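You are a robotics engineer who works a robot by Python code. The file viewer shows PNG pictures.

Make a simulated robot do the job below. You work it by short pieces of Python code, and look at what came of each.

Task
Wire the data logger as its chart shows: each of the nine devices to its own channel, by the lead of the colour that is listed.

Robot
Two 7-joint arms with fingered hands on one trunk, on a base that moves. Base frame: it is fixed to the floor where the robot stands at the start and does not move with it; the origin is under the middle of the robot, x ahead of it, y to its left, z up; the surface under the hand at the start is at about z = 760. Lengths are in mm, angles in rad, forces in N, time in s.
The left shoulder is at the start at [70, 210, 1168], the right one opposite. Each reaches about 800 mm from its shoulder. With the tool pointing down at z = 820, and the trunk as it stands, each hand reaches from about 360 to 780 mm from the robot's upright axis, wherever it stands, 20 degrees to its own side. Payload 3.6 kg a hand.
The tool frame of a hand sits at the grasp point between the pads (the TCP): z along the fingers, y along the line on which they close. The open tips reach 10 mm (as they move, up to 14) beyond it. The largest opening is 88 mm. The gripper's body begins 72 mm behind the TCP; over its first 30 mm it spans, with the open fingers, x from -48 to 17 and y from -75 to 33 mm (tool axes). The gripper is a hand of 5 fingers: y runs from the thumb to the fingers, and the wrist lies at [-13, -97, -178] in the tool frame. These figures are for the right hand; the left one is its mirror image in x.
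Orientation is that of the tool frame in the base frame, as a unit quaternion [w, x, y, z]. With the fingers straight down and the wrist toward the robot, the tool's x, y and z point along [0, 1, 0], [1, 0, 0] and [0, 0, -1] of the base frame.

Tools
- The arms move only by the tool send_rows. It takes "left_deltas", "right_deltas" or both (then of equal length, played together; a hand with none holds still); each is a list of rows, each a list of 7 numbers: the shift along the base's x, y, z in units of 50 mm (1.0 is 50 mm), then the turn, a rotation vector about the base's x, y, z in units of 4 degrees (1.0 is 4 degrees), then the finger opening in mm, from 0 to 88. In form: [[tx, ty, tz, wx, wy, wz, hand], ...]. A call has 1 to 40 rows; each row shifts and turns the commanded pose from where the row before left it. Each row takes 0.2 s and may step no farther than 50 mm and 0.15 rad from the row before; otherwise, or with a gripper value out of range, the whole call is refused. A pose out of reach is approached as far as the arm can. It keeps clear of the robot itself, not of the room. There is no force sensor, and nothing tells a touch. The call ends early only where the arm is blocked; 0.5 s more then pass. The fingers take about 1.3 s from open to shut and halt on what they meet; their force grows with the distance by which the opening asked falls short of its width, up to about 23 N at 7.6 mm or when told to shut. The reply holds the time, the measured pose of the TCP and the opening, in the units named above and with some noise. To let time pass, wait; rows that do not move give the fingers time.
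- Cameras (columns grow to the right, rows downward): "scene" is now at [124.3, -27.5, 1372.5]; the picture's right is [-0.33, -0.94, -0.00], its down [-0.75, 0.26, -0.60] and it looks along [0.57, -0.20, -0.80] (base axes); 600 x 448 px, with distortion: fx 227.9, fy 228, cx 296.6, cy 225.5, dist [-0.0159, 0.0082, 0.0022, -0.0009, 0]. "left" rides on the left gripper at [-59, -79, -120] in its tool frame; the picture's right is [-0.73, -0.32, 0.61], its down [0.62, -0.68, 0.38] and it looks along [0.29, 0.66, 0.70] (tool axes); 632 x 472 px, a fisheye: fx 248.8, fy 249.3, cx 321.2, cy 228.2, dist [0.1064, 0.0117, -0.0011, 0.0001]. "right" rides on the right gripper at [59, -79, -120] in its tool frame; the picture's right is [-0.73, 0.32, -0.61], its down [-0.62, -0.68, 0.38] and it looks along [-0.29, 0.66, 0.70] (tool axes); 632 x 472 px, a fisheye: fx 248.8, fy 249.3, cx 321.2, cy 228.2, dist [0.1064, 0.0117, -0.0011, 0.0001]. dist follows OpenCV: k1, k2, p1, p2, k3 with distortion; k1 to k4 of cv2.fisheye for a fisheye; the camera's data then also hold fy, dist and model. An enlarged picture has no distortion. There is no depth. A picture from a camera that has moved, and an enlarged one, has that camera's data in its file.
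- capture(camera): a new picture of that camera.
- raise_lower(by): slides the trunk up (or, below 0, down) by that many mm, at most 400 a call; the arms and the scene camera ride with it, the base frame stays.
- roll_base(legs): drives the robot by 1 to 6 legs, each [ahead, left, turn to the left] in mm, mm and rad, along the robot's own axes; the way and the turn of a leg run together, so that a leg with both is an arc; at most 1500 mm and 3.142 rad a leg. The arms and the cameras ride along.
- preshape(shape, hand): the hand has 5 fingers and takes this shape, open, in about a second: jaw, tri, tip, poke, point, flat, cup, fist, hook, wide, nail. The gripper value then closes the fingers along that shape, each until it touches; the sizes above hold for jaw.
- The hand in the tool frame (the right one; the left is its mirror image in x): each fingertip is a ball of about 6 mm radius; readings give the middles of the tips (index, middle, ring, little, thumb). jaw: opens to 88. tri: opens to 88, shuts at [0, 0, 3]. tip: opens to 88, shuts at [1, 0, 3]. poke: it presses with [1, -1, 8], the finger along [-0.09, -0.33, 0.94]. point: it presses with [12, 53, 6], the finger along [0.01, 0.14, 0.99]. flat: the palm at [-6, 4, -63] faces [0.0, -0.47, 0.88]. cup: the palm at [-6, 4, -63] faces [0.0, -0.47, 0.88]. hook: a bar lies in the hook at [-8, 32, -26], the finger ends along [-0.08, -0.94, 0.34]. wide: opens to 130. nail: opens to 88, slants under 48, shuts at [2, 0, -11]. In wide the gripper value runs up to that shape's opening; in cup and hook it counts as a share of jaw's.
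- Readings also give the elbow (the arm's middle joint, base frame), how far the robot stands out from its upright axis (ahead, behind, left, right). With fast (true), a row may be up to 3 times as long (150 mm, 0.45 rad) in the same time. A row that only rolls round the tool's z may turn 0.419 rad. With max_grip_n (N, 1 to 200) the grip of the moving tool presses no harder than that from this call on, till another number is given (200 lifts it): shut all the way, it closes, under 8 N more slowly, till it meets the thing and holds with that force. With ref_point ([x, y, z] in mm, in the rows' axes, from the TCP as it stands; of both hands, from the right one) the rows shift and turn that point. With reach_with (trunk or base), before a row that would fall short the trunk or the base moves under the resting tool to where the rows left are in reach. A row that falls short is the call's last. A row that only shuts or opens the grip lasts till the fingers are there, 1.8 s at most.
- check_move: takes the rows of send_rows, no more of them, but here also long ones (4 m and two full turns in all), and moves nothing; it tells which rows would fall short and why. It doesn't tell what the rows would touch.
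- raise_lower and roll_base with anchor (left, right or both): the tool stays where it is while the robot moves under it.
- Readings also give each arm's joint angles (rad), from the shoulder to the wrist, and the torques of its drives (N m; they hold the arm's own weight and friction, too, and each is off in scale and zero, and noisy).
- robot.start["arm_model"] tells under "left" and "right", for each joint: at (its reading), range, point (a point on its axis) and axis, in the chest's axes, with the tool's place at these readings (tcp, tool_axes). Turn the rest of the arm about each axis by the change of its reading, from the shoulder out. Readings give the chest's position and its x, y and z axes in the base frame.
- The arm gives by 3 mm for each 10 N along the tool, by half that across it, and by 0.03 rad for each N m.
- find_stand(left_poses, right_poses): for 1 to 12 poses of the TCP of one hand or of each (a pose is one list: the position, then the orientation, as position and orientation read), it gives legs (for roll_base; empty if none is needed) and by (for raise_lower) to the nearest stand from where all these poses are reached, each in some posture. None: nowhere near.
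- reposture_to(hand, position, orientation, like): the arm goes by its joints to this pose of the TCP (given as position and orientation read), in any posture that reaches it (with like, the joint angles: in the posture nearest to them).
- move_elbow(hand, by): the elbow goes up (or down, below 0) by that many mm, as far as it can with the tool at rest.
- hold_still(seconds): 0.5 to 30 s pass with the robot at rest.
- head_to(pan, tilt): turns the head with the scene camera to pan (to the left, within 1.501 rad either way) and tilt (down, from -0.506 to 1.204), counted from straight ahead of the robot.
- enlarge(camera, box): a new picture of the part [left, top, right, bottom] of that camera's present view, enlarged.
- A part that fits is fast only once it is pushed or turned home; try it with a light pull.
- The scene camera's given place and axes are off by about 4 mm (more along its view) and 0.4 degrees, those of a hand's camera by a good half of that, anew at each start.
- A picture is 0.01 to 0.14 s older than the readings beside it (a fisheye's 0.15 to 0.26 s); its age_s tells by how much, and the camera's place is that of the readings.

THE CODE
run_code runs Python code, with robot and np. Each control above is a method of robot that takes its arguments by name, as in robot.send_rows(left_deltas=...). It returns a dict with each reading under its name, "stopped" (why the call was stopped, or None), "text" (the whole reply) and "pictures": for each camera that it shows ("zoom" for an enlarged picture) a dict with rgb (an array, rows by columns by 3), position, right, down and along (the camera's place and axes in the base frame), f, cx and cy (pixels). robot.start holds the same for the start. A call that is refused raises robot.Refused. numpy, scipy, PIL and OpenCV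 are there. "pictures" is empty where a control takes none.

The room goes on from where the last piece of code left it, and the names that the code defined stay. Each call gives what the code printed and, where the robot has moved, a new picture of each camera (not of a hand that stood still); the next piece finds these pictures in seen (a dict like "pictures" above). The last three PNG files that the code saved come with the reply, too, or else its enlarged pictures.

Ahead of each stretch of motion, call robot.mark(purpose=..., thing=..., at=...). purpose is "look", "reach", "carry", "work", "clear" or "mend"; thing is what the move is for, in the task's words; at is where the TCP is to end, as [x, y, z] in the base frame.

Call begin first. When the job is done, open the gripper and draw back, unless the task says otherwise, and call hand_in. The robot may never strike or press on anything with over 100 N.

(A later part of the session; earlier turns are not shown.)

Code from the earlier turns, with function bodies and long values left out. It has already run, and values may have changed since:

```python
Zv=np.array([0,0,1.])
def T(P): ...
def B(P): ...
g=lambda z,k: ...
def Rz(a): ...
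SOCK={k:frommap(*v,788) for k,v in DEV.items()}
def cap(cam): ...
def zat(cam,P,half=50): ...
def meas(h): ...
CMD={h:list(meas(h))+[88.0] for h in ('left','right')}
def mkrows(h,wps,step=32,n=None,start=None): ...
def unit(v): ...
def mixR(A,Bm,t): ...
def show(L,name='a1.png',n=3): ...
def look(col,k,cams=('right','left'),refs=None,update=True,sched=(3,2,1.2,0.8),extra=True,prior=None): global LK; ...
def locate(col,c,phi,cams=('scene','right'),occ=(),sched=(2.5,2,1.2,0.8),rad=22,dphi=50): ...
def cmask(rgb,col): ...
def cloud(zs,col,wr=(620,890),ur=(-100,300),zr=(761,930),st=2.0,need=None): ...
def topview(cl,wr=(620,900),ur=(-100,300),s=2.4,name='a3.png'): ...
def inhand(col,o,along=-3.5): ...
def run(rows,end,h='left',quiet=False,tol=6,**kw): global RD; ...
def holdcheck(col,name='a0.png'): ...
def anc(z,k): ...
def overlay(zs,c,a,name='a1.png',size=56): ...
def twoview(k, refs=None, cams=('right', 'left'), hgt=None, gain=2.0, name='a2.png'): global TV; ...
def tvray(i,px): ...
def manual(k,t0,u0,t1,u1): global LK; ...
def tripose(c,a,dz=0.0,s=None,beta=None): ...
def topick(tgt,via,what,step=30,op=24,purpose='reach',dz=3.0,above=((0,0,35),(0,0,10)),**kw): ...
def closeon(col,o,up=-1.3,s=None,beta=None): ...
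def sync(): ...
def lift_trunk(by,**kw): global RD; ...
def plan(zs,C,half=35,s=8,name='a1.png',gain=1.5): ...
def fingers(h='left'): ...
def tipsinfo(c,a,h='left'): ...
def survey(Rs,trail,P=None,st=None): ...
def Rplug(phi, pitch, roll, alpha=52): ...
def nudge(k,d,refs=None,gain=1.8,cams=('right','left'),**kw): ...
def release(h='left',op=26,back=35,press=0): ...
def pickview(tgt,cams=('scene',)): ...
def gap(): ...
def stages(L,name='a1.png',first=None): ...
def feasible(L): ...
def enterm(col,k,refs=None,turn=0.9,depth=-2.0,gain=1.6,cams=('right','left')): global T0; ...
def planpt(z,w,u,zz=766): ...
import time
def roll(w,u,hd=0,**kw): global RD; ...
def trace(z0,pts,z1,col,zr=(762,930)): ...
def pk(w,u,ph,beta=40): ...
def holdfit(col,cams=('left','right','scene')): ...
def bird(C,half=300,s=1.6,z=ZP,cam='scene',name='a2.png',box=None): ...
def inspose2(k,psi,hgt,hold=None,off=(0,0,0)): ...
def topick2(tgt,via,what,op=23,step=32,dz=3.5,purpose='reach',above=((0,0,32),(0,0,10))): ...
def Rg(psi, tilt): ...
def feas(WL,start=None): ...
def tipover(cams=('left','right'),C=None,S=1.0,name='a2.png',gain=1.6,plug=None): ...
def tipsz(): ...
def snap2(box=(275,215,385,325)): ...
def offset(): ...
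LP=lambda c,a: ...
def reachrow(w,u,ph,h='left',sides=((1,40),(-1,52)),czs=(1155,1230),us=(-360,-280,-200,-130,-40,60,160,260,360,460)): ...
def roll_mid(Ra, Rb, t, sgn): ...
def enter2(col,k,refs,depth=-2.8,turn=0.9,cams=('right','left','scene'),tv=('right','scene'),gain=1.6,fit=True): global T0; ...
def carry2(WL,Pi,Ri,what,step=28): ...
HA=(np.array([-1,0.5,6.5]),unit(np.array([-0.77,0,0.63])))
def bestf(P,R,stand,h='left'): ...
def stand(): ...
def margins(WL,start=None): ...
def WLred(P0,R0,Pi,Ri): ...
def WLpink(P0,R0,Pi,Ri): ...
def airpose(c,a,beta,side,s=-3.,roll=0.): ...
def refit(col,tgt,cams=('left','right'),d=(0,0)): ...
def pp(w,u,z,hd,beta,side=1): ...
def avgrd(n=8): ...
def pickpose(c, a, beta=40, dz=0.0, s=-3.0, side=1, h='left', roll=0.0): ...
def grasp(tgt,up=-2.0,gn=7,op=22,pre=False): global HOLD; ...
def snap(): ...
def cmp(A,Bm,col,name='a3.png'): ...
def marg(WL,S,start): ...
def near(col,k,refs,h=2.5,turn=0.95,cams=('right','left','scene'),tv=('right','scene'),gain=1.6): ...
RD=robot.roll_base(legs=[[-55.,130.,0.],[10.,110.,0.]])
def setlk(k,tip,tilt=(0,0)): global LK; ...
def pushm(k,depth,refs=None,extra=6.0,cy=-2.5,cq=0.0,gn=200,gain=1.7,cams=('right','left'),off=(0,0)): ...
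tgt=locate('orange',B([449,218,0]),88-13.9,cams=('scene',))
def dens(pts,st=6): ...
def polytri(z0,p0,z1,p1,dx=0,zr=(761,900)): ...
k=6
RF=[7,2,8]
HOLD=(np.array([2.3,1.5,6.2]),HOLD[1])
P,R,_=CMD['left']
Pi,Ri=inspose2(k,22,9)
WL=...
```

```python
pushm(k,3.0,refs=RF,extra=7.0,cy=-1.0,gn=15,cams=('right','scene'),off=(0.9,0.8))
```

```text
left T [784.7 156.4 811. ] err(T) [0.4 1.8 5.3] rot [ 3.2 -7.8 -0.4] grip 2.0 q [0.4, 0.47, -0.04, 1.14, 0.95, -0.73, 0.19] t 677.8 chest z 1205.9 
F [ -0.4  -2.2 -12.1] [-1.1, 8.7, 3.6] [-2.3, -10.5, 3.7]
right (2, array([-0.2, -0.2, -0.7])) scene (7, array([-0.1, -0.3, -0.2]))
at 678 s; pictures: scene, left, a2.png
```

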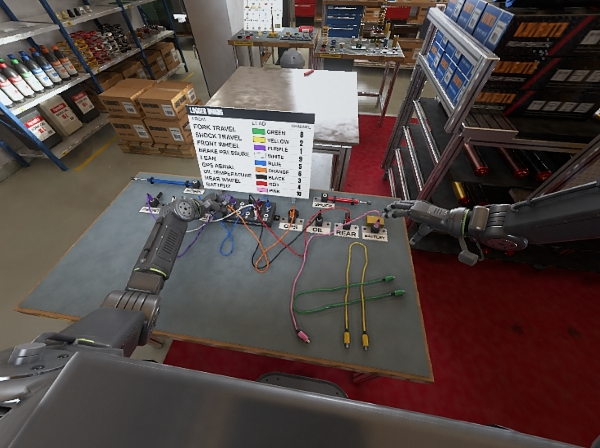

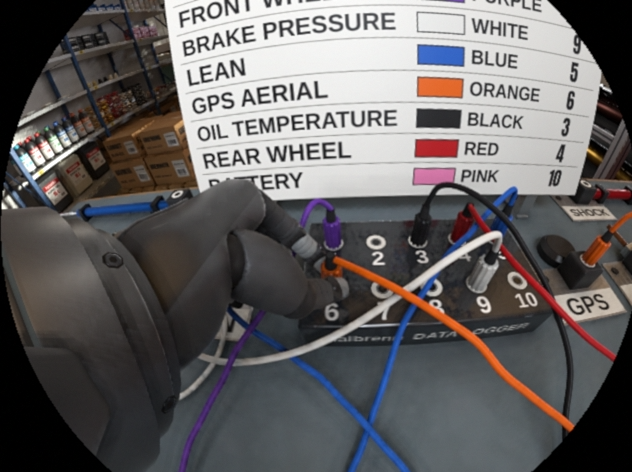

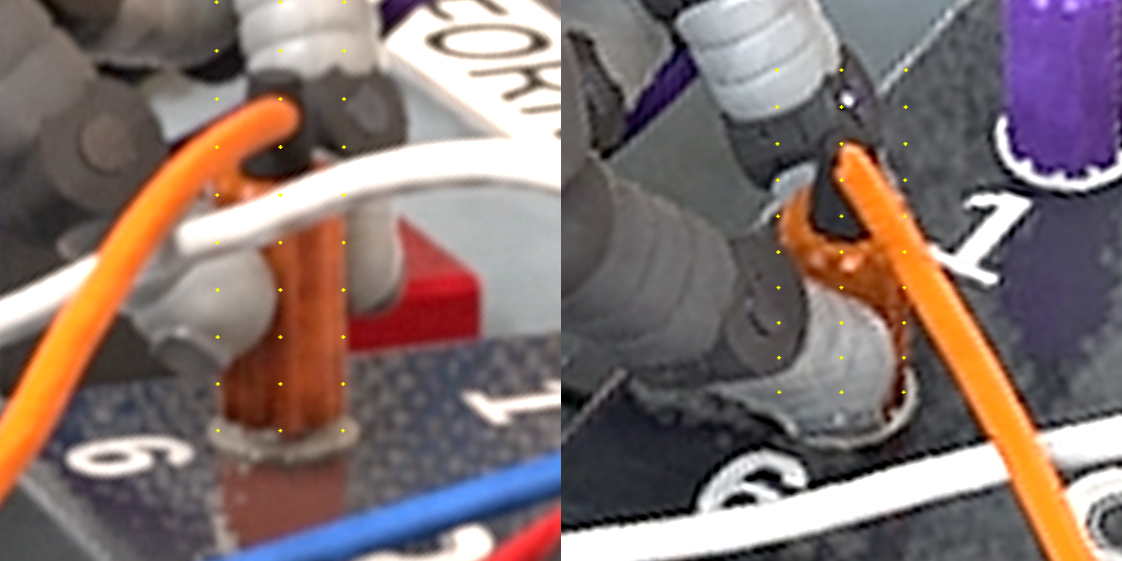

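```python
nudge(k,[0.1,0,-3.6],RF,gain=1.6,cams=('right','scene'),max_grip_n=16)
```

```text
left T [784.1 156.2 809.3] err(T) [-0.2  1.6  7.2] rot [ -2.3 -11.3  -1.1] grip 2.1 q [0.4, 0.47, -0.04, 1.13, 0.96, -0.73, 0.18] t 678.7 chest z 1205.5 
F [ -0.5  -2.5 -15.8] [-1.1, 8.7, 3.6] [-2.3, -10.0, 2.8]
right (2, array([ 0.6, -0.6, -0.6])) scene (7, array([-0.1, -0.3, -0.2]))
at 679 s; pictures: scene, a2.png
```

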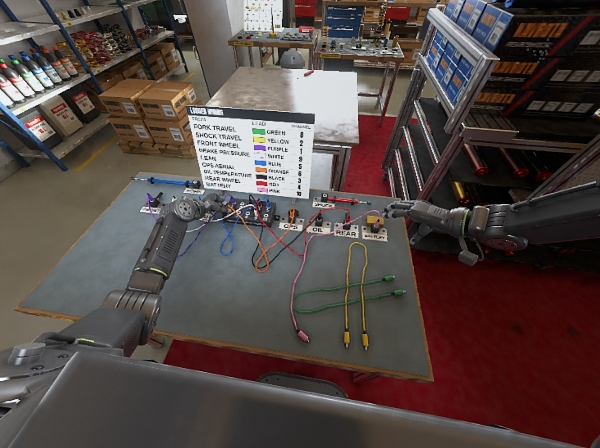

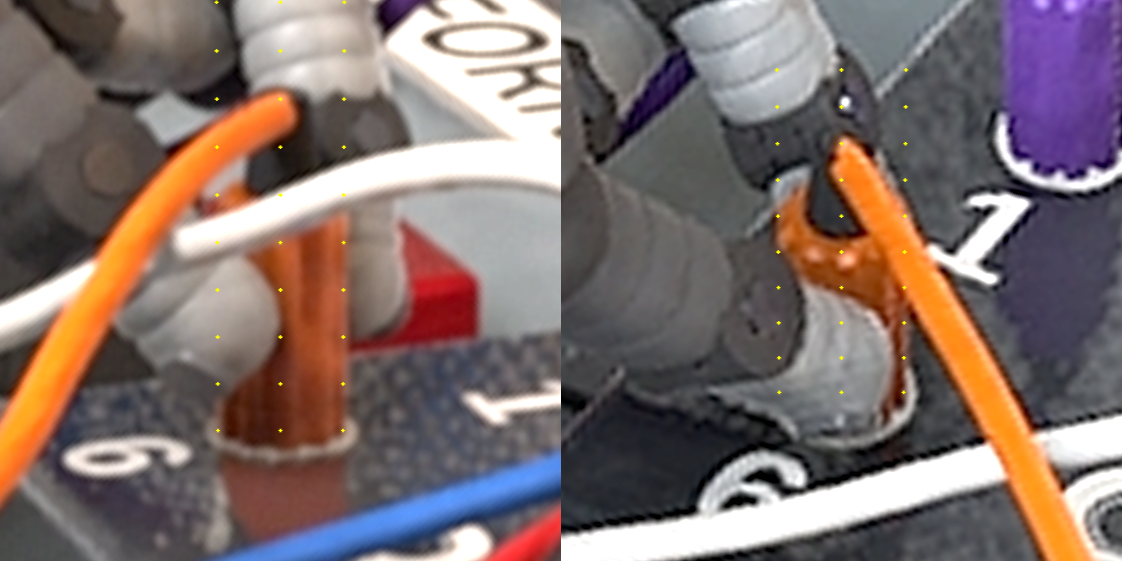

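```python
tgt=locate('pink',B([415,-168,0]),-126-13.9,cams=('scene',))
S0_=stand()
for S in ((S0_[0],S0_[1],0,1205),(110,-187,0,1205),(150,-250,0,1205),(110,-250,0,1205),(150,-187,0,1250),(150,-100,0,1205)):
    print(np.round(S),'A',[round(bestf(*pickpose(tgt['c'],tgt['a'],beta=b,side=1),S)[0],2) for b in (25,33,40)],'B',[round(bestf(*pickpose(tgt['c'],tgt['a'],beta=b,side=-1),S)[0],2) for b in (35,50)],
      'ins',[(p,round(bestf(*inspose2(10,p,0,hold=(HA[0],unit(np.array([-.84,0,.54])))),S)[0],2)) for p in (-45,-60,-75,-90)])
bird((620,-100),half=260,s=2.1,name='a2.png')
```

```text
pink [ 417.8 -168.4  765.8] phi(table) -123.2 30 1.0
[ 152. -187.    0. 1205.] A [0.34, 0.4, 0.46] B [0.29, 0.24] ins [(-45, 0.64), (-60, 0.89), (-75, 1.07), (-90, 1.01)]
[ 110 -187    0 1205] A [0.43, 0.49, 0.56] B [0.23, 0.13] ins [(-45, 0.73), (-60, 0.97), (-75, 0.93), (-90, 0.77)]
[ 150 -250    0 1205] A [0.32, 0.39, 0.46] B [0.28, 0.21] ins [(-45, 0.75), (-60, 1.01), (-75, 1.08), (-90, 0.91)]
[ 110 -250    0 1205] A [0.41, 0.48, 0.56] B [0.2, 0.12] ins [(-45, 0.83), (-60, 0.97), (-75, 0.86), (-90, 0.65)]
[ 150 -187    0 1250] A [0.5, 0.56, 0.63] B [0.27, 0.21] ins [(-45, 0.75), (-60, 0.97), (-75, 0.98), (-90, 0.83)]
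[ 150 -100    0 1205] A [0.45, 0.49, 0.54] B [0.28, 0.23] ins [(-45, 0.55), (-60, 0.75), (-75, 1.02), (-90, 1.05)]
at 679 s; pictures: a1.png, a2.png
```

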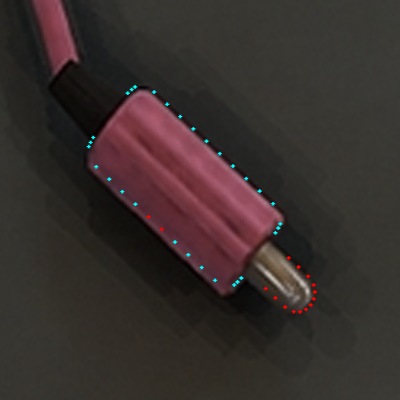

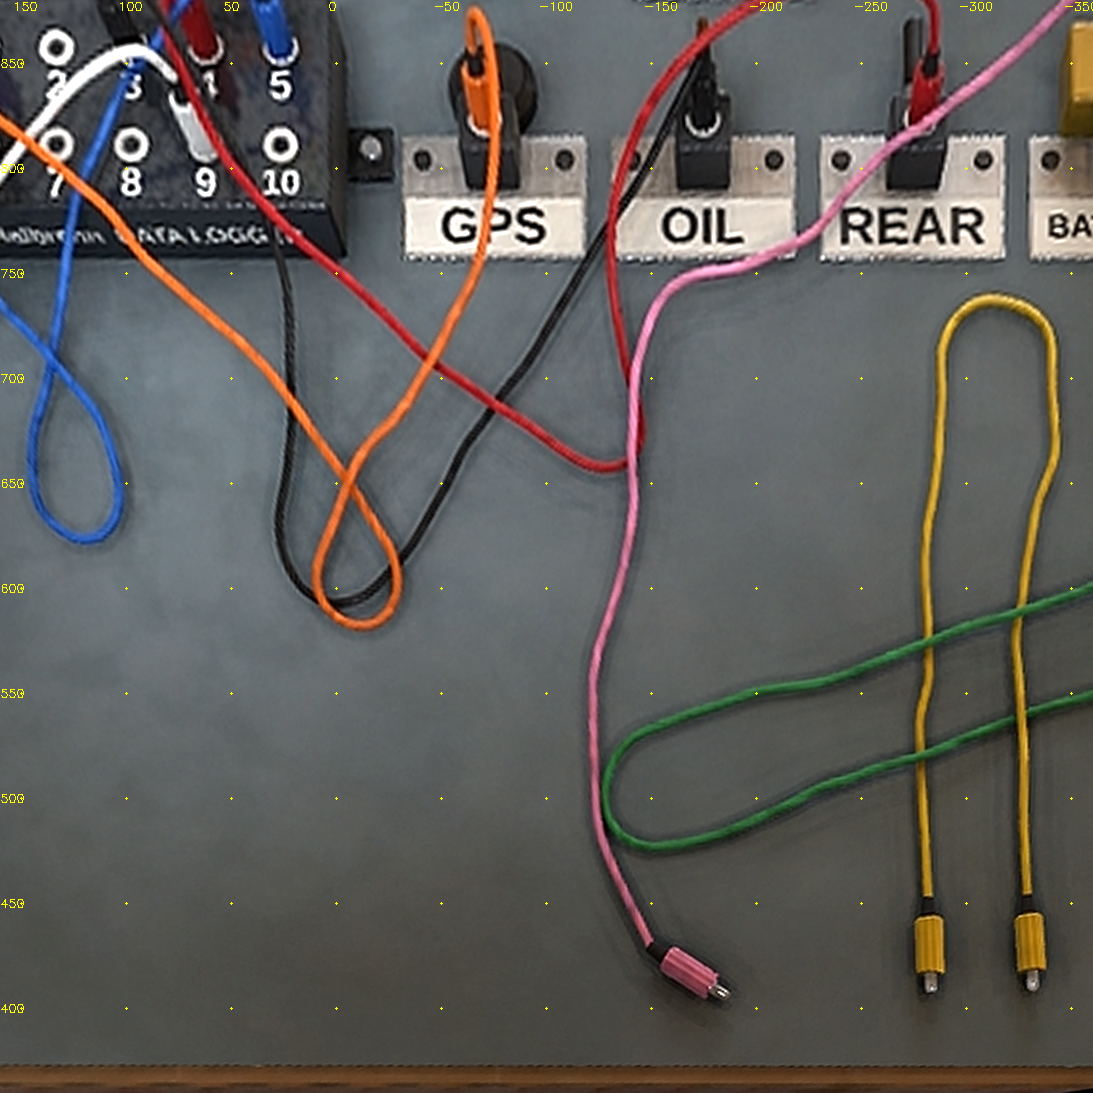

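```python
PK=dict(beta=33,side=1,s=-3.0,roll=-3.)
Pp,Rp=pickpose(tgt['c'],tgt['a'],**PK)
P,R=meas('left'); Pb=P-45*R[:,2]
via=[(Pb,R,22.),(B([725,160,900]),mixR(R,Rp,0.15),22.),(B([570,-50,885]),mixR(R,Rp,0.7),22.),(Pp+B([22,18,55]),Rp,22.)]
print(feas(via+[(Pp,Rp,22.)]),margins(via+[(Pp,Rp,22.)])); assert feas(via+[(Pp,Rp,22.)])[0]
release(op=21,back=45)
topick2(tgt,via,'pink plug',op=22,step=34,above=((4,4,24),(0,0,10)))
time.sleep(0.4); tgt2=refit('pink',tgt,cams=('left',)); tipover(cams=('left','scene'))
cap('right'); show([g(zat('right',SOCK[7]+[0,0,20],32),1.5),g(zat('scene',SOCK[8]+[0,0,20],40),1.5)],'a3.png')
```

```text
(True, 'every row is in reach') [0.81, 0.94, 1.07, 0.92, 0.81, 0.68, 0.57, 0.48, 0.4, 0.32, 0.26, 0.24, 0.28, 0.4]
left T [ 420.  -166.6  772.4] err(T) [ 0.1 -2.2  0.8] rot [ 0.1  1.5 -0.7] grip 22.0 q [-0.26, 0.48, -0.55, 2.12, 0.71, -0.96, 0.19] t 685.1 chest z 1206.6 
[ 416.4 -170.   767.7] phi -124.7 23 1.0
index along -4.1 across 17.4 up 1.4; thumb along -2.7 across -16.9 up 3.4
at 685 s; pictures: scene, left, a1.png, a2.png, a3.png
```

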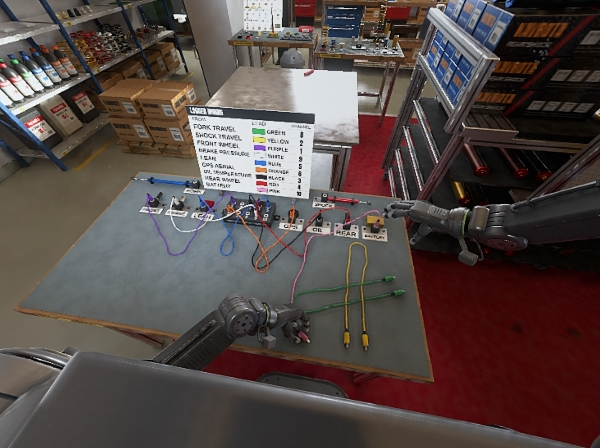

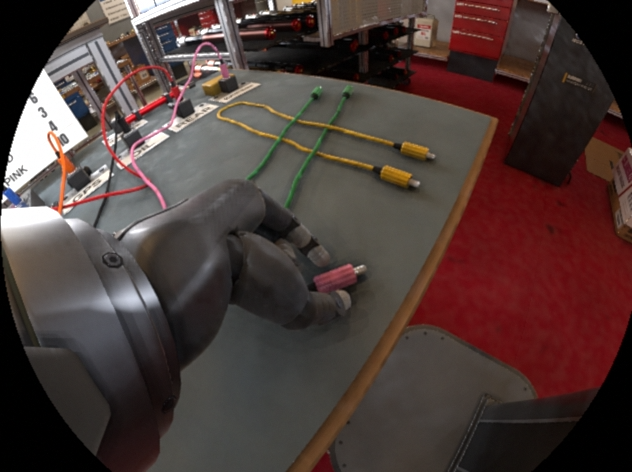

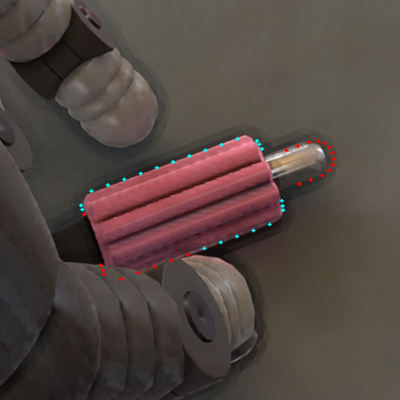

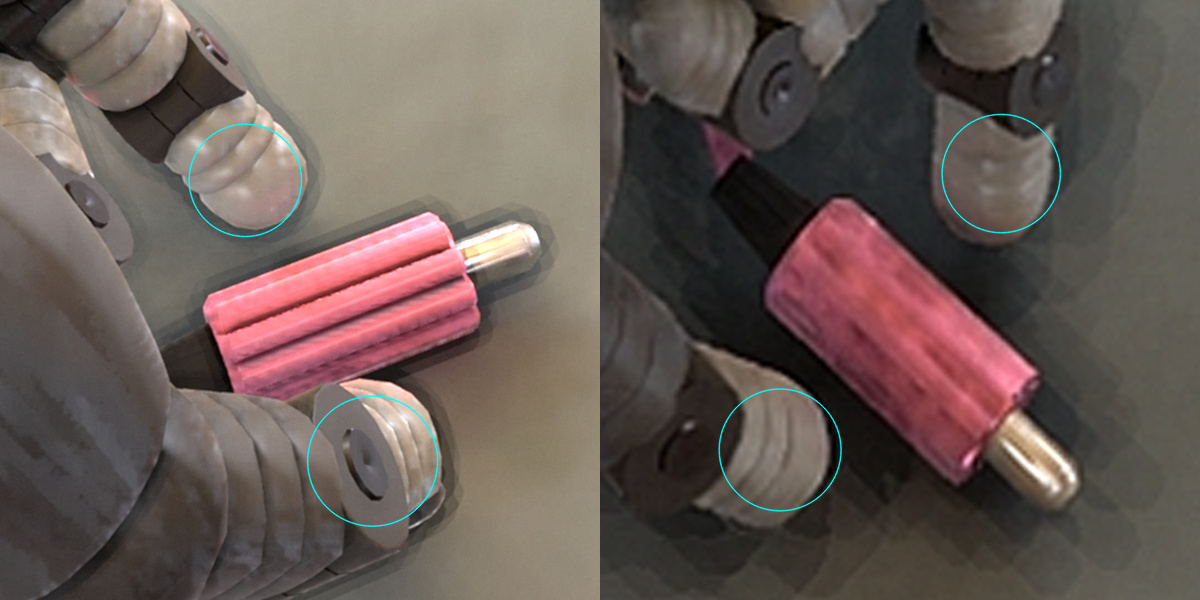

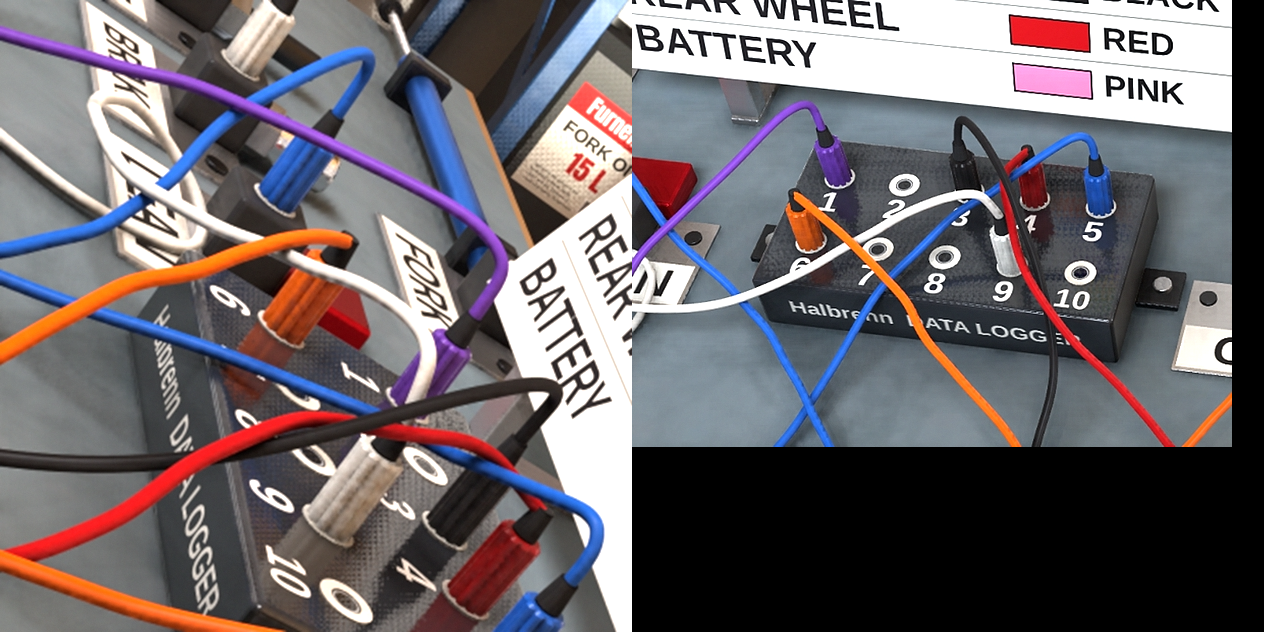

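```python
tgt=dict(c=(tgt['c']+tgt2['c'])/2,a=tgt2['a'])
grasp(tgt,up=-2.5,gn=7); time.sleep(0.3); tipover(cams=('left','scene'))
k=10; RF=[8,2,7]
HOLD=(np.array([-2.5,0.5,7.0]),HOLD[1])
P,R,_=CMD['left']; Pi,Ri=inspose2(k,-80,9)
WL=[(P+B([3,1,24]),R),(B([490,-150,840]),mixR(R,Ri,0.3)),(B([620,-120,905]),mixR(R,Ri,0.75)),(B([745,-60,905]),Ri),(Pi+B([4,-8,45]),Ri),(Pi+B([1,-2,12]),Ri)]
print(feas(WL+[(Pi,Ri)]),margins(WL+[(Pi,Ri)]))
```

```text
down TCPz 769.6 cmd 765.6 idx 767.0 thb 769.1  [-1.0, 17.0, 2.8] [0.0, -16.2, 1.5] [-4.   3.8 -8.5]
firm TCPz 770.1 cmd 765.6 idx 766.1 thb 768.1  [0.2, 12.4, 3.9] [0.5, -7.7, 2.5] [-4.2  4.1 -8.8] 20.1
(True, 'every row is in reach') [0.41, 0.29, 0.24, 0.23, 0.22, 0.21, 0.22, 0.26, 0.33, 0.46, 0.63, 0.78, 0.95, 1.08]
at 689 s; pictures: scene, left, a2.png
```

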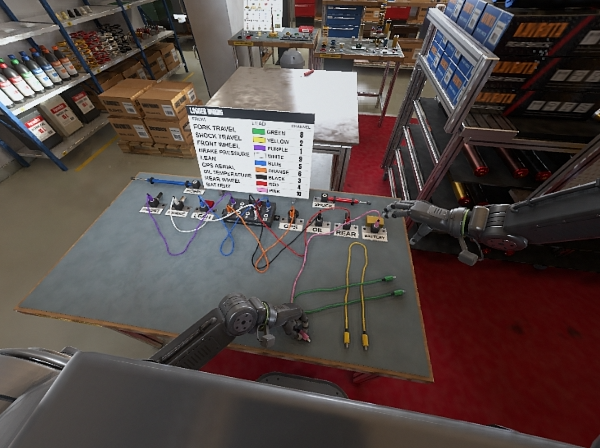

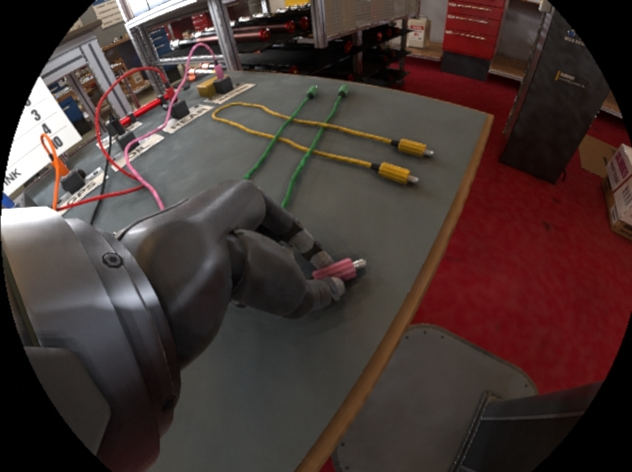

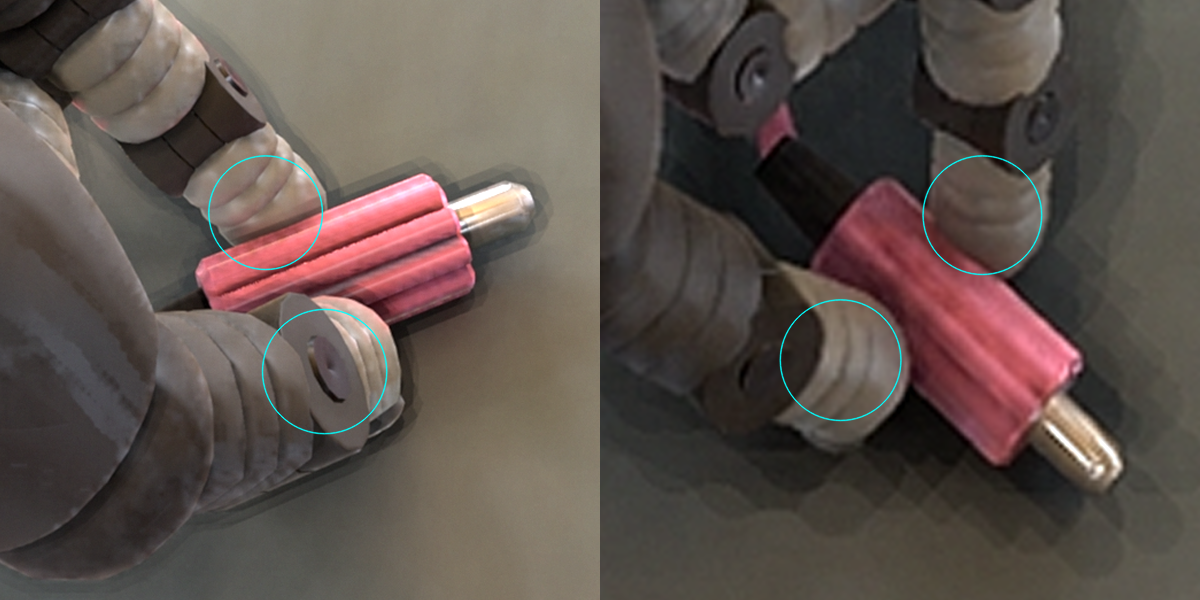

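```python
S0=snap()
robot.mark(purpose='carry',thing='pink plug to channel 10',at=[float(x) for x in Pi])
WL1=[(P+B([3,1,24]),R),(B([490,-150,840]),mixR(R,Ri,0.3)),(B([600,-125,895]),mixR(R,Ri,0.75)),(B([680,-95,905]),Ri)]
rows,e=mkrows('left',WL1,26); run(rows,e); print(tipsz(),gap()); time.sleep(0.3)
S1=snap(); cmp(S0,S1,'pink'); cap('right'); cap('scene'); C=meas('left')[0]-[0,0,30]
show([g(zat('right',C,70),1.6),g(zat('scene',C,60),1.5)],'a2.png'); o=holdfit('pink',cams=('left','right')); offset()
```

```text
left T [680.4 -95.5 904.9] err(T) [ 0.4 -0.5 -0.1] rot [-3.6  6.8 -4.6] grip 6.6 q [0.42, 0.69, -0.85, 2.05, 0.22, -0.74, -0.58] t 693.9 chest z 1206.0 
TCPz 904.9 cmd 905.0 idx 901.8 thb 904.0  [-1.1, 10.5, 4.1] [1.1, -8.7, 3.2] 19.2
hold c [-3.9  0.7  6.3] a [-92.9  -6.1  36.6] alpha 68.5
33 0.94
offset out 1.0  along -4.6  y 0.4 gap 19.2
at 694 s; pictures: scene, left, a3.png, a2.png, a1.png
```

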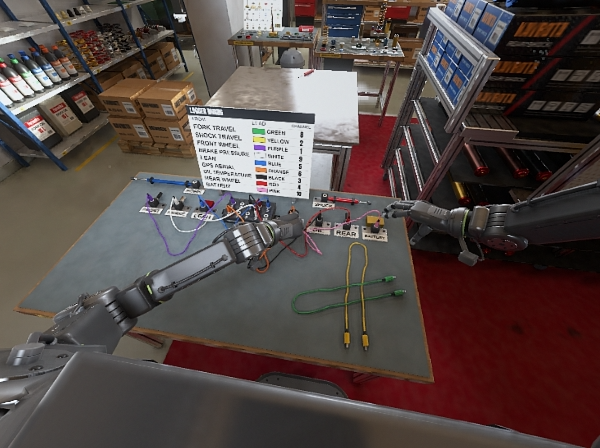

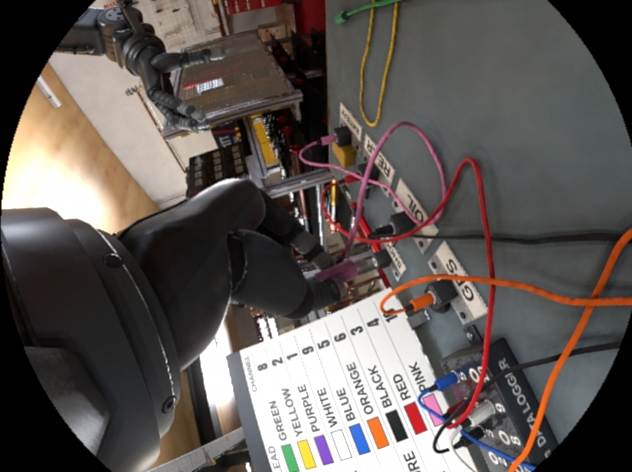

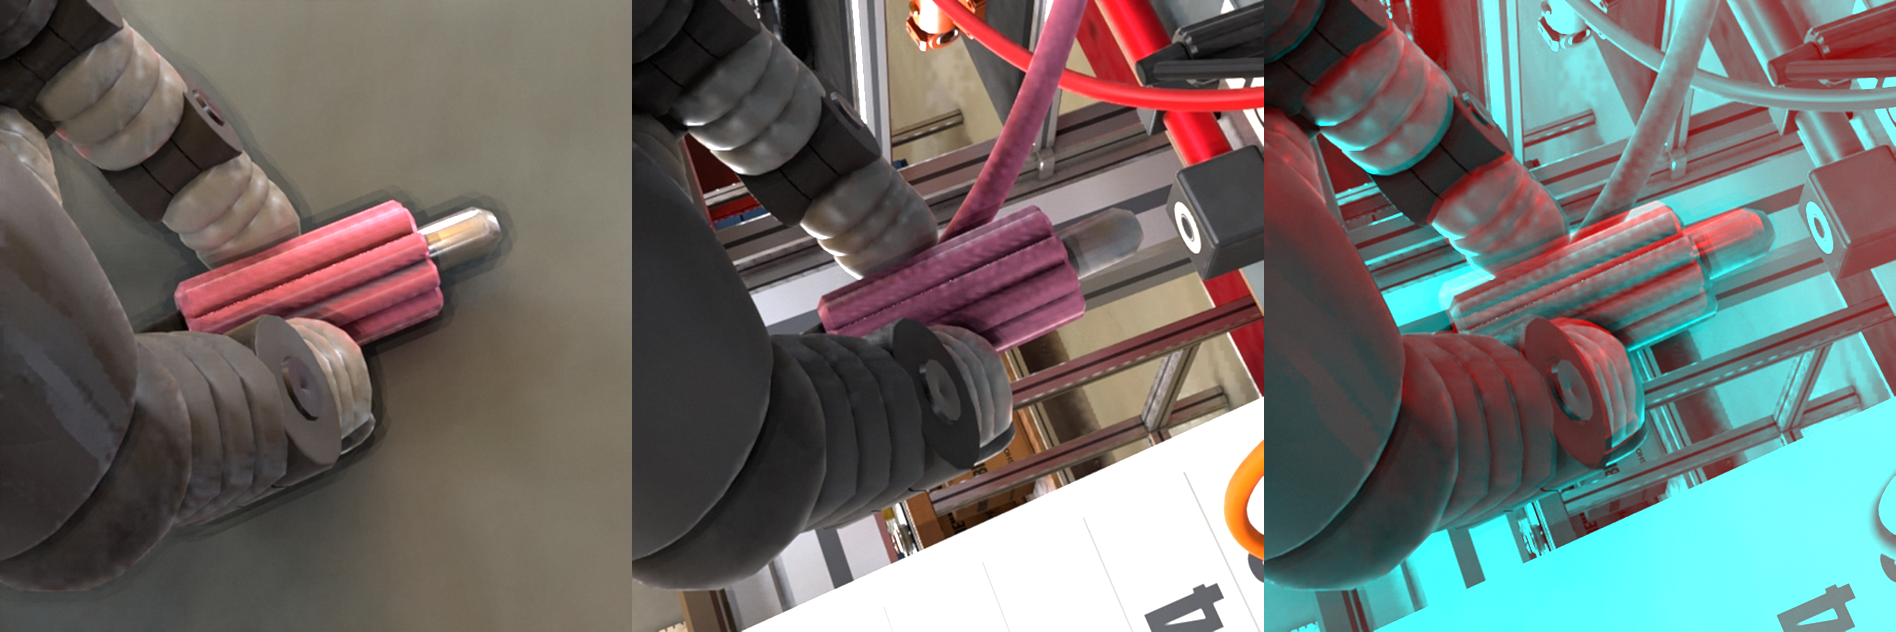

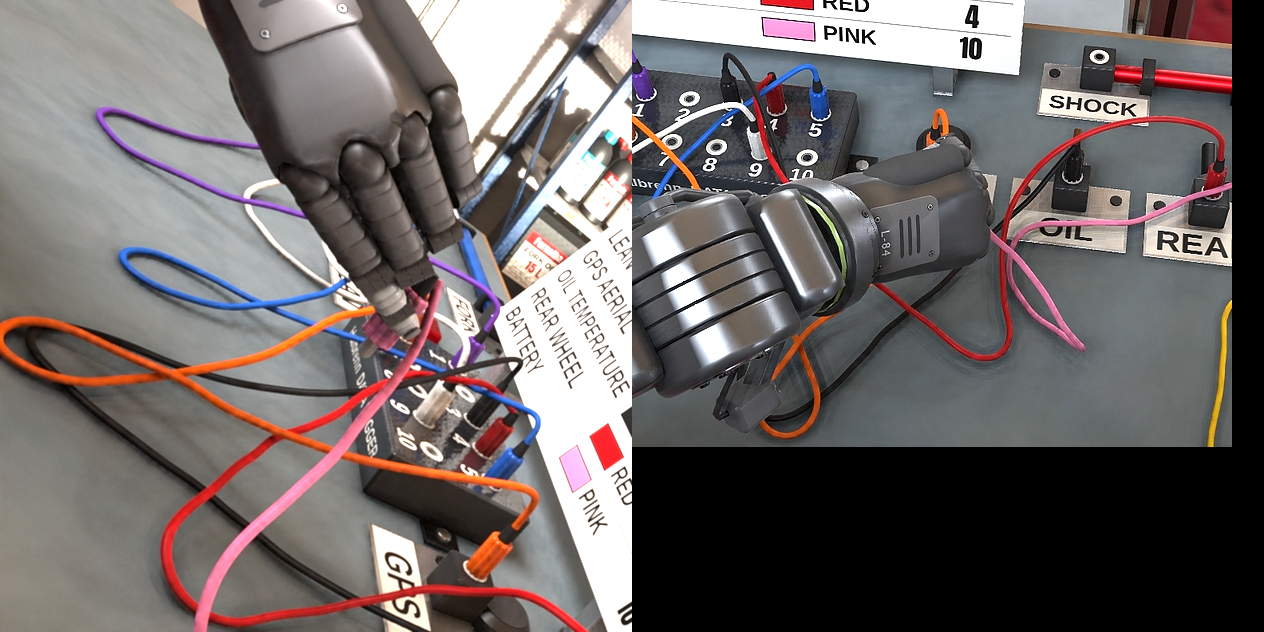

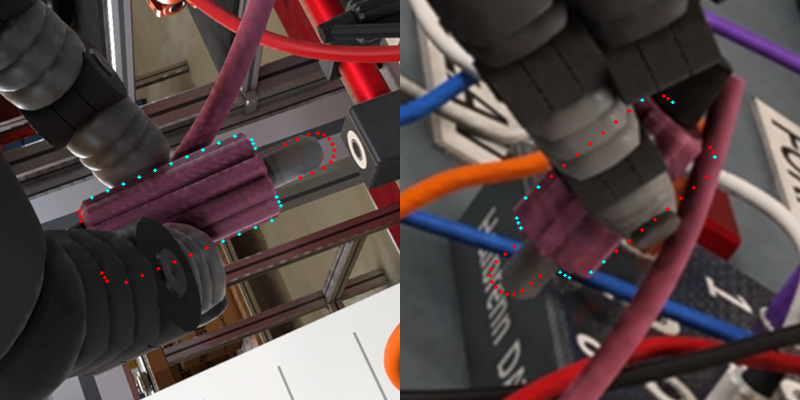

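```python
HOLD=(np.array([-3.6,0.7,6.6]),unit(np.array([-0.905,-0.055,0.42])))
P,R,_=CMD['left']; Pi,Ri=inspose2(k,-80,8)
WL=[(B([755,-40,900]),mixR(R,Ri,0.7)),(Pi+B([3,-7,42]),Ri),(Pi+B([1,-2,12]),Ri)]
print(margins(WL+[(Pi,Ri)]))
carry2(WL,Pi,Ri,'pink plug to channel 10',step=22)
look('pink',k,cams=('right','left'),refs=RF,prior=LP); offset(); twoview(k,RF,cams=('right','left'))
```

```text
[0.47, 0.52, 0.57, 0.61, 0.66, 0.71, 0.75, 0.8, 0.86, 0.92, 0.97, 1.01, 1.05, 1.1]
left T [784.3  17.3 830.6] err(T) [ 1.2 -0.1  0.1] rot [ 5.9 -0.3 -3.6] grip 6.6 q [0.56, 0.74, -0.99, 1.43, 0.42, -0.04, -0.76] t 696.9 chest z 1206.1 
TCPz 830.6 cmd 830.5 idx 828.4 thb 829.8  [-1.1, 10.5, 4.1] [1.1, -8.7, 3.2] 19.2
right ring (10, array([ 0.1, -0.5, -0.8]), np.float64(7.72)); left ring None; 
hold c [-3.1  1.   6.6] a [-94.5 -13.2  29.8] alpha 72.5
tip-sock [-1.7  1.1  8.8] tilt% [-14.   6.] n 18 0.78
offset out 1.9  along -3.8  y 0.6 gap 19.2
right (10, array([ 0.2, -0.5, -0.8])) left None
at 697 s; pictures: scene, left, a1.png, a2.png
```

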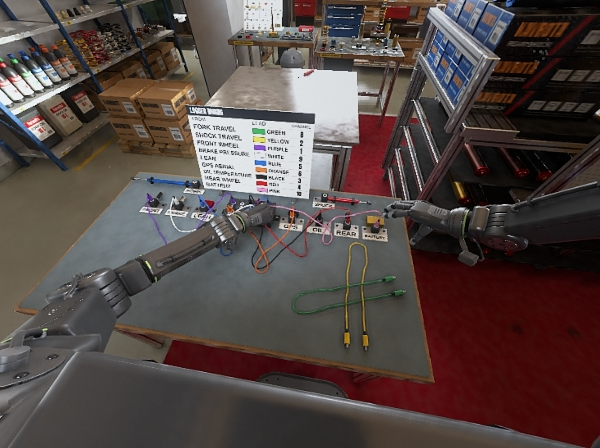

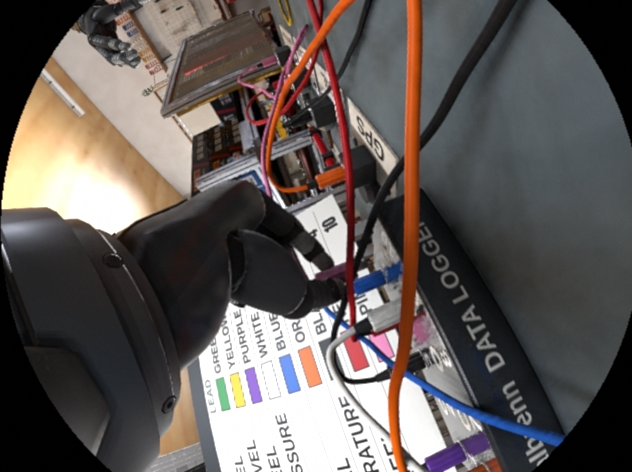

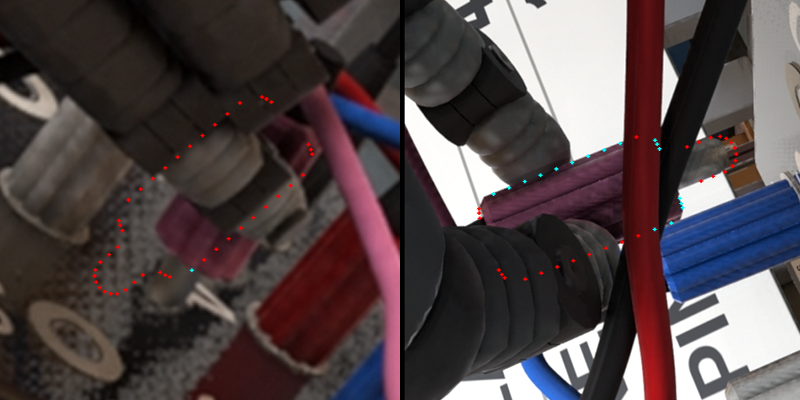

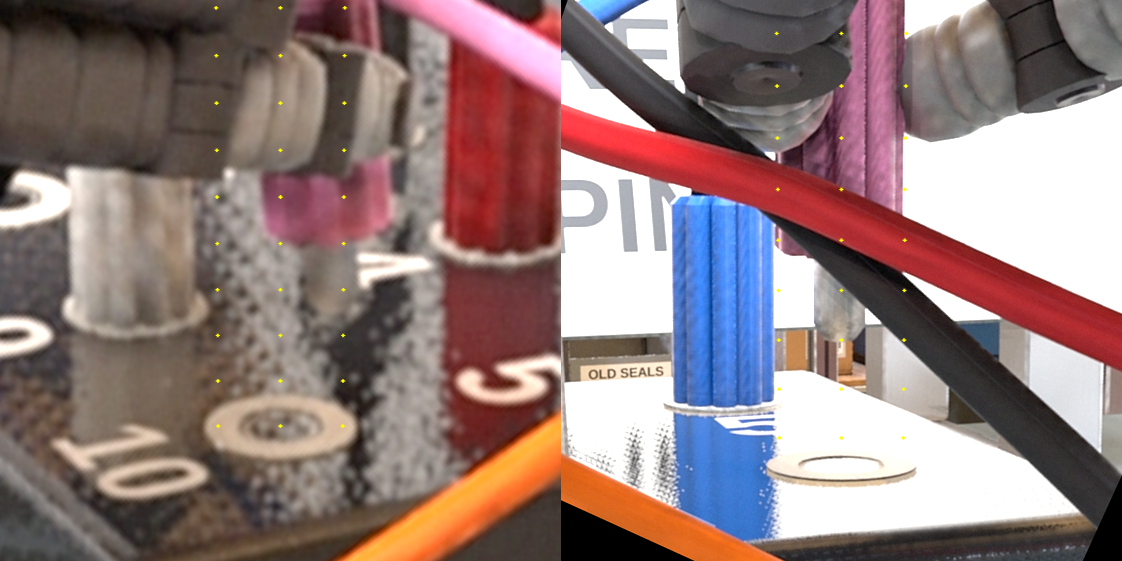

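```python
manual(k,(329,295),(316,10),(278,287),(280,-20)); offset()
enter2('pink',k,RF,depth=-4.5,turn=0.9,fit=False,tv=('right','left')); print(gap())
```

```text
hold c [0.8 2.7 7. ] a [-88.7  -3.2  46. ] alpha 62.6
tip-sock [ 4.8 -1.7 12. ] tilt% [ 4.6 -0.9] [0.4, 0.4]
offset out 3.4  along -0.8  y 1.8 gap 19.2
left T [777.8  19.  816.7] err(T) [-1.5  0.2  2.4] rot [ 0.7  5.1 -4.6] grip 6.6 q [0.59, 0.74, -1.04, 1.4, 0.44, -0.04, -0.74] t 699.9 chest z 1206.0 
[-1.2  1.2 -4.3] TCPz 816.7 cmd 814.3 idx 815.3 thb 816.4  [-0.3, 10.4, 3.3] [1.3, -7.8, 2.4]
right None left None 
18.2
at 700 s; pictures: scene, left, a2.png
```

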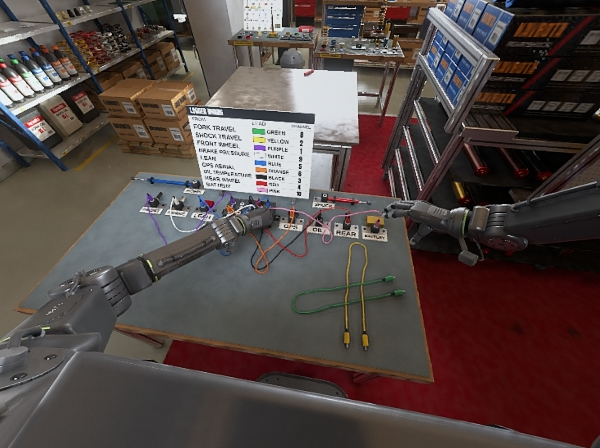

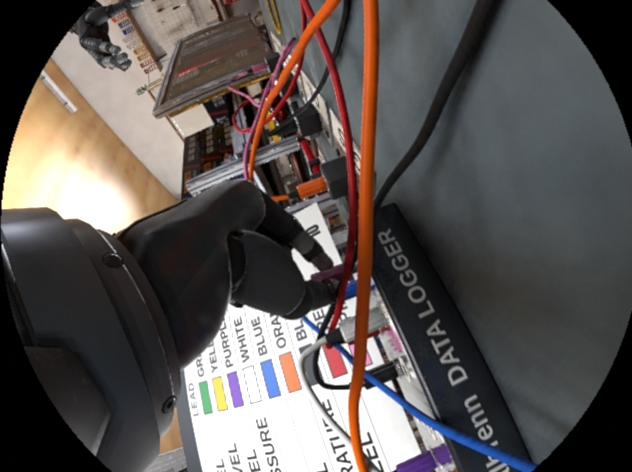

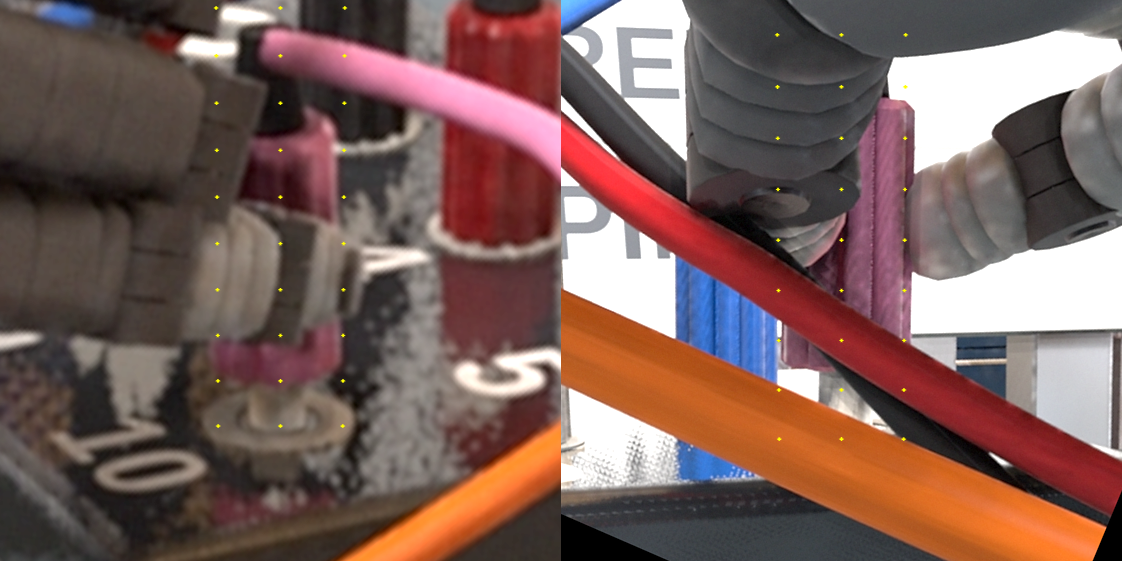

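```python
nudge(k,[0.4,0.4,-3.6],RF,gain=1.6,cams=('right','left'),max_grip_n=7); print(gap())
```

```text
left T [779.6  16.9 813.8] err(T) [-0.1 -2.4  3.1] rot [-1.2 -1.  -5.4] grip 5.9 q [0.59, 0.74, -1.04, 1.38, 0.44, -0.03, -0.74] t 700.7 chest z 1205.6 
F [ 2.   0.6 -8. ] [-0.3, 10.4, 3.3] [3.0, -7.4, 1.9]
right None left None 
17.8
at 701 s; pictures: scene, a2.png
```

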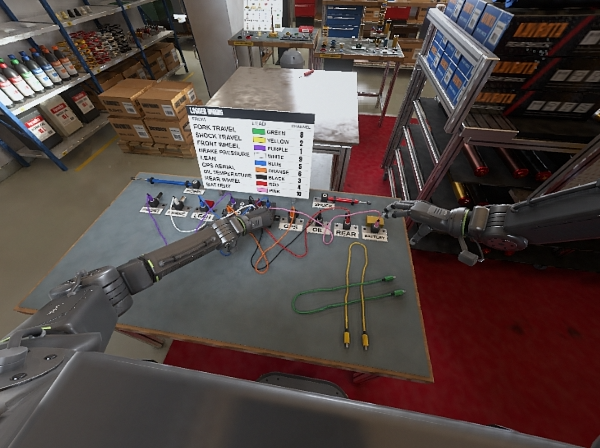

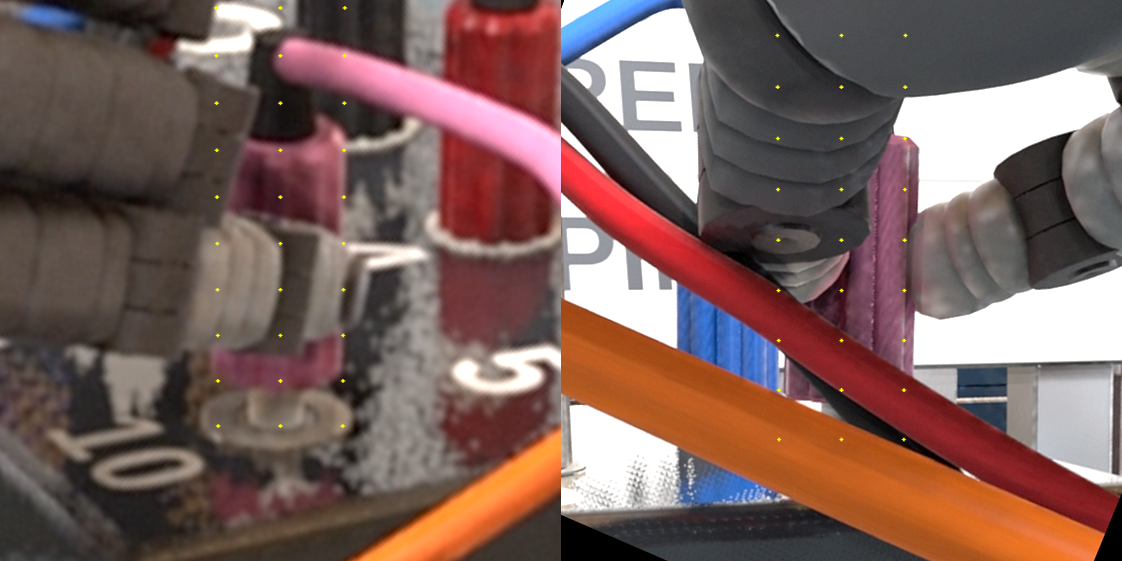

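```python
nudge(k,[0.2,0.6,-2.8],RF,gain=1.6,cams=('right','left'),max_grip_n=7.9); print(gap())
```

```text
left T [779.5  17.9 812.2] err(T) [-0.4 -2.   4.3] rot [-5.6  0.8 -5.9] grip 5.4 q [0.59, 0.74, -1.04, 1.37, 0.44, -0.02, -0.74] t 701.3 chest z 1205.6 
F [ 1.5  1.4 -9. ] [0.1, 10.6, 3.9] [3.6, -7.1, 1.4]
right None left None 
17.7
at 701 s; pictures: scene, a2.png
```

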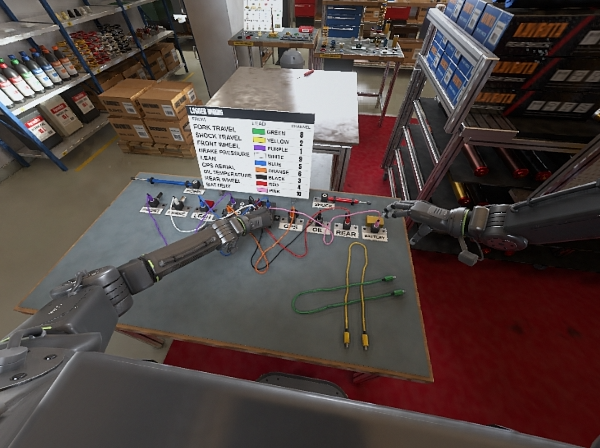

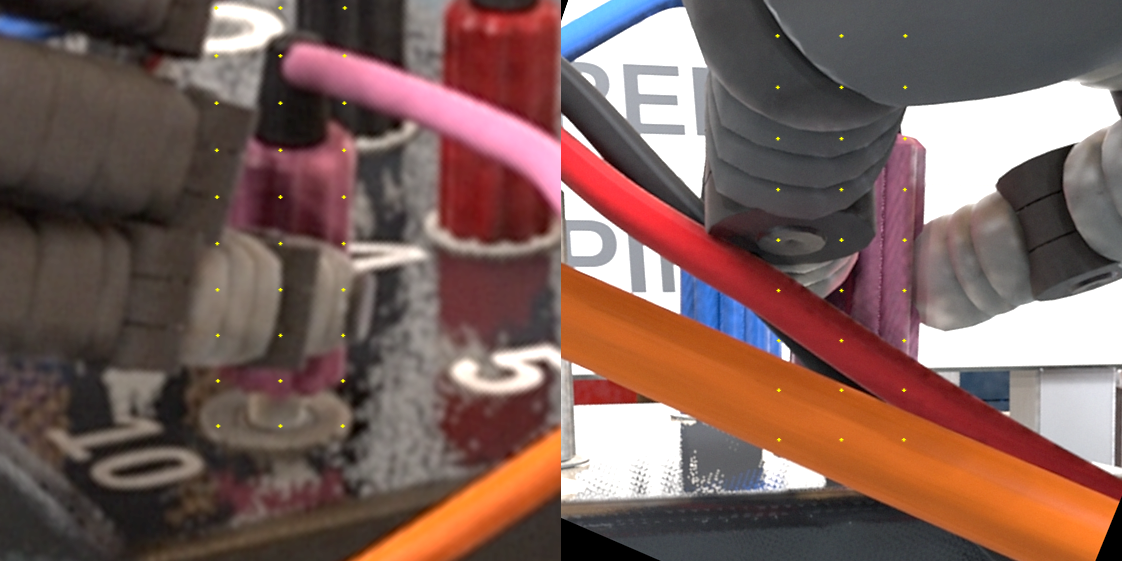

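```python
P,R=meas('left'); Pc,Rc,_=CMD['left']
d=unit(np.cross(R[:,1],Zv)); d*=np.sign(d@R[:,2]); X=SOCK[10]+B([0.2,-0.2,21.0])+1.0*d
Pn=X-R@np.array([-0.2,0.8,3.2]); print(T(Pn-P),T(d))
robot.mark(purpose='work',thing='pink plug into channel 10, pinch it deeper',at=[float(x) for x in Pn])
Pu=np.r_[P[:2],P[2]-0.5]+B([0.3,1.2,0]); dd=(Pu-Pc)/50
run([[float(dd[0]),float(dd[1]),float(dd[2]),0,0,0,0.],[0,0,0,0,0,0,17.]],(Pu,Rc,17.),quiet=True)
rows,e=mkrows('left',[(Pn+B([0.3,0.8,0.0]),Rc,17.)],4); run(rows,e); time.sleep(0.3)
twoview(k,refs=RF,gain=1.6,cams=('right','left')); P,R=meas('left'); ft=np.array(RD['left_fingertips']); print([T(P+R@f-SOCK[k]) for f in (ft[0],ft[4])])
```

```text
[ 6.5 -0.4  3.9] [1.  0.2 0. ]
left T [785.7  18.3 816. ] err(T) [-0.6 -0.  -0.1] rot [ 1.3  3.4 -1.8] grip 17.2 q [0.62, 0.74, -1.07, 1.36, 0.45, -0.03, -0.73] t 703.6 chest z 1206.1 
right None left (8, array([-0.1,  0.3, -0.4])) 
[array([  4. , -12.8,  20.7]), array([-3.1, 15.9, 20.1])]
at 704 s; pictures: scene, left, a2.png
```

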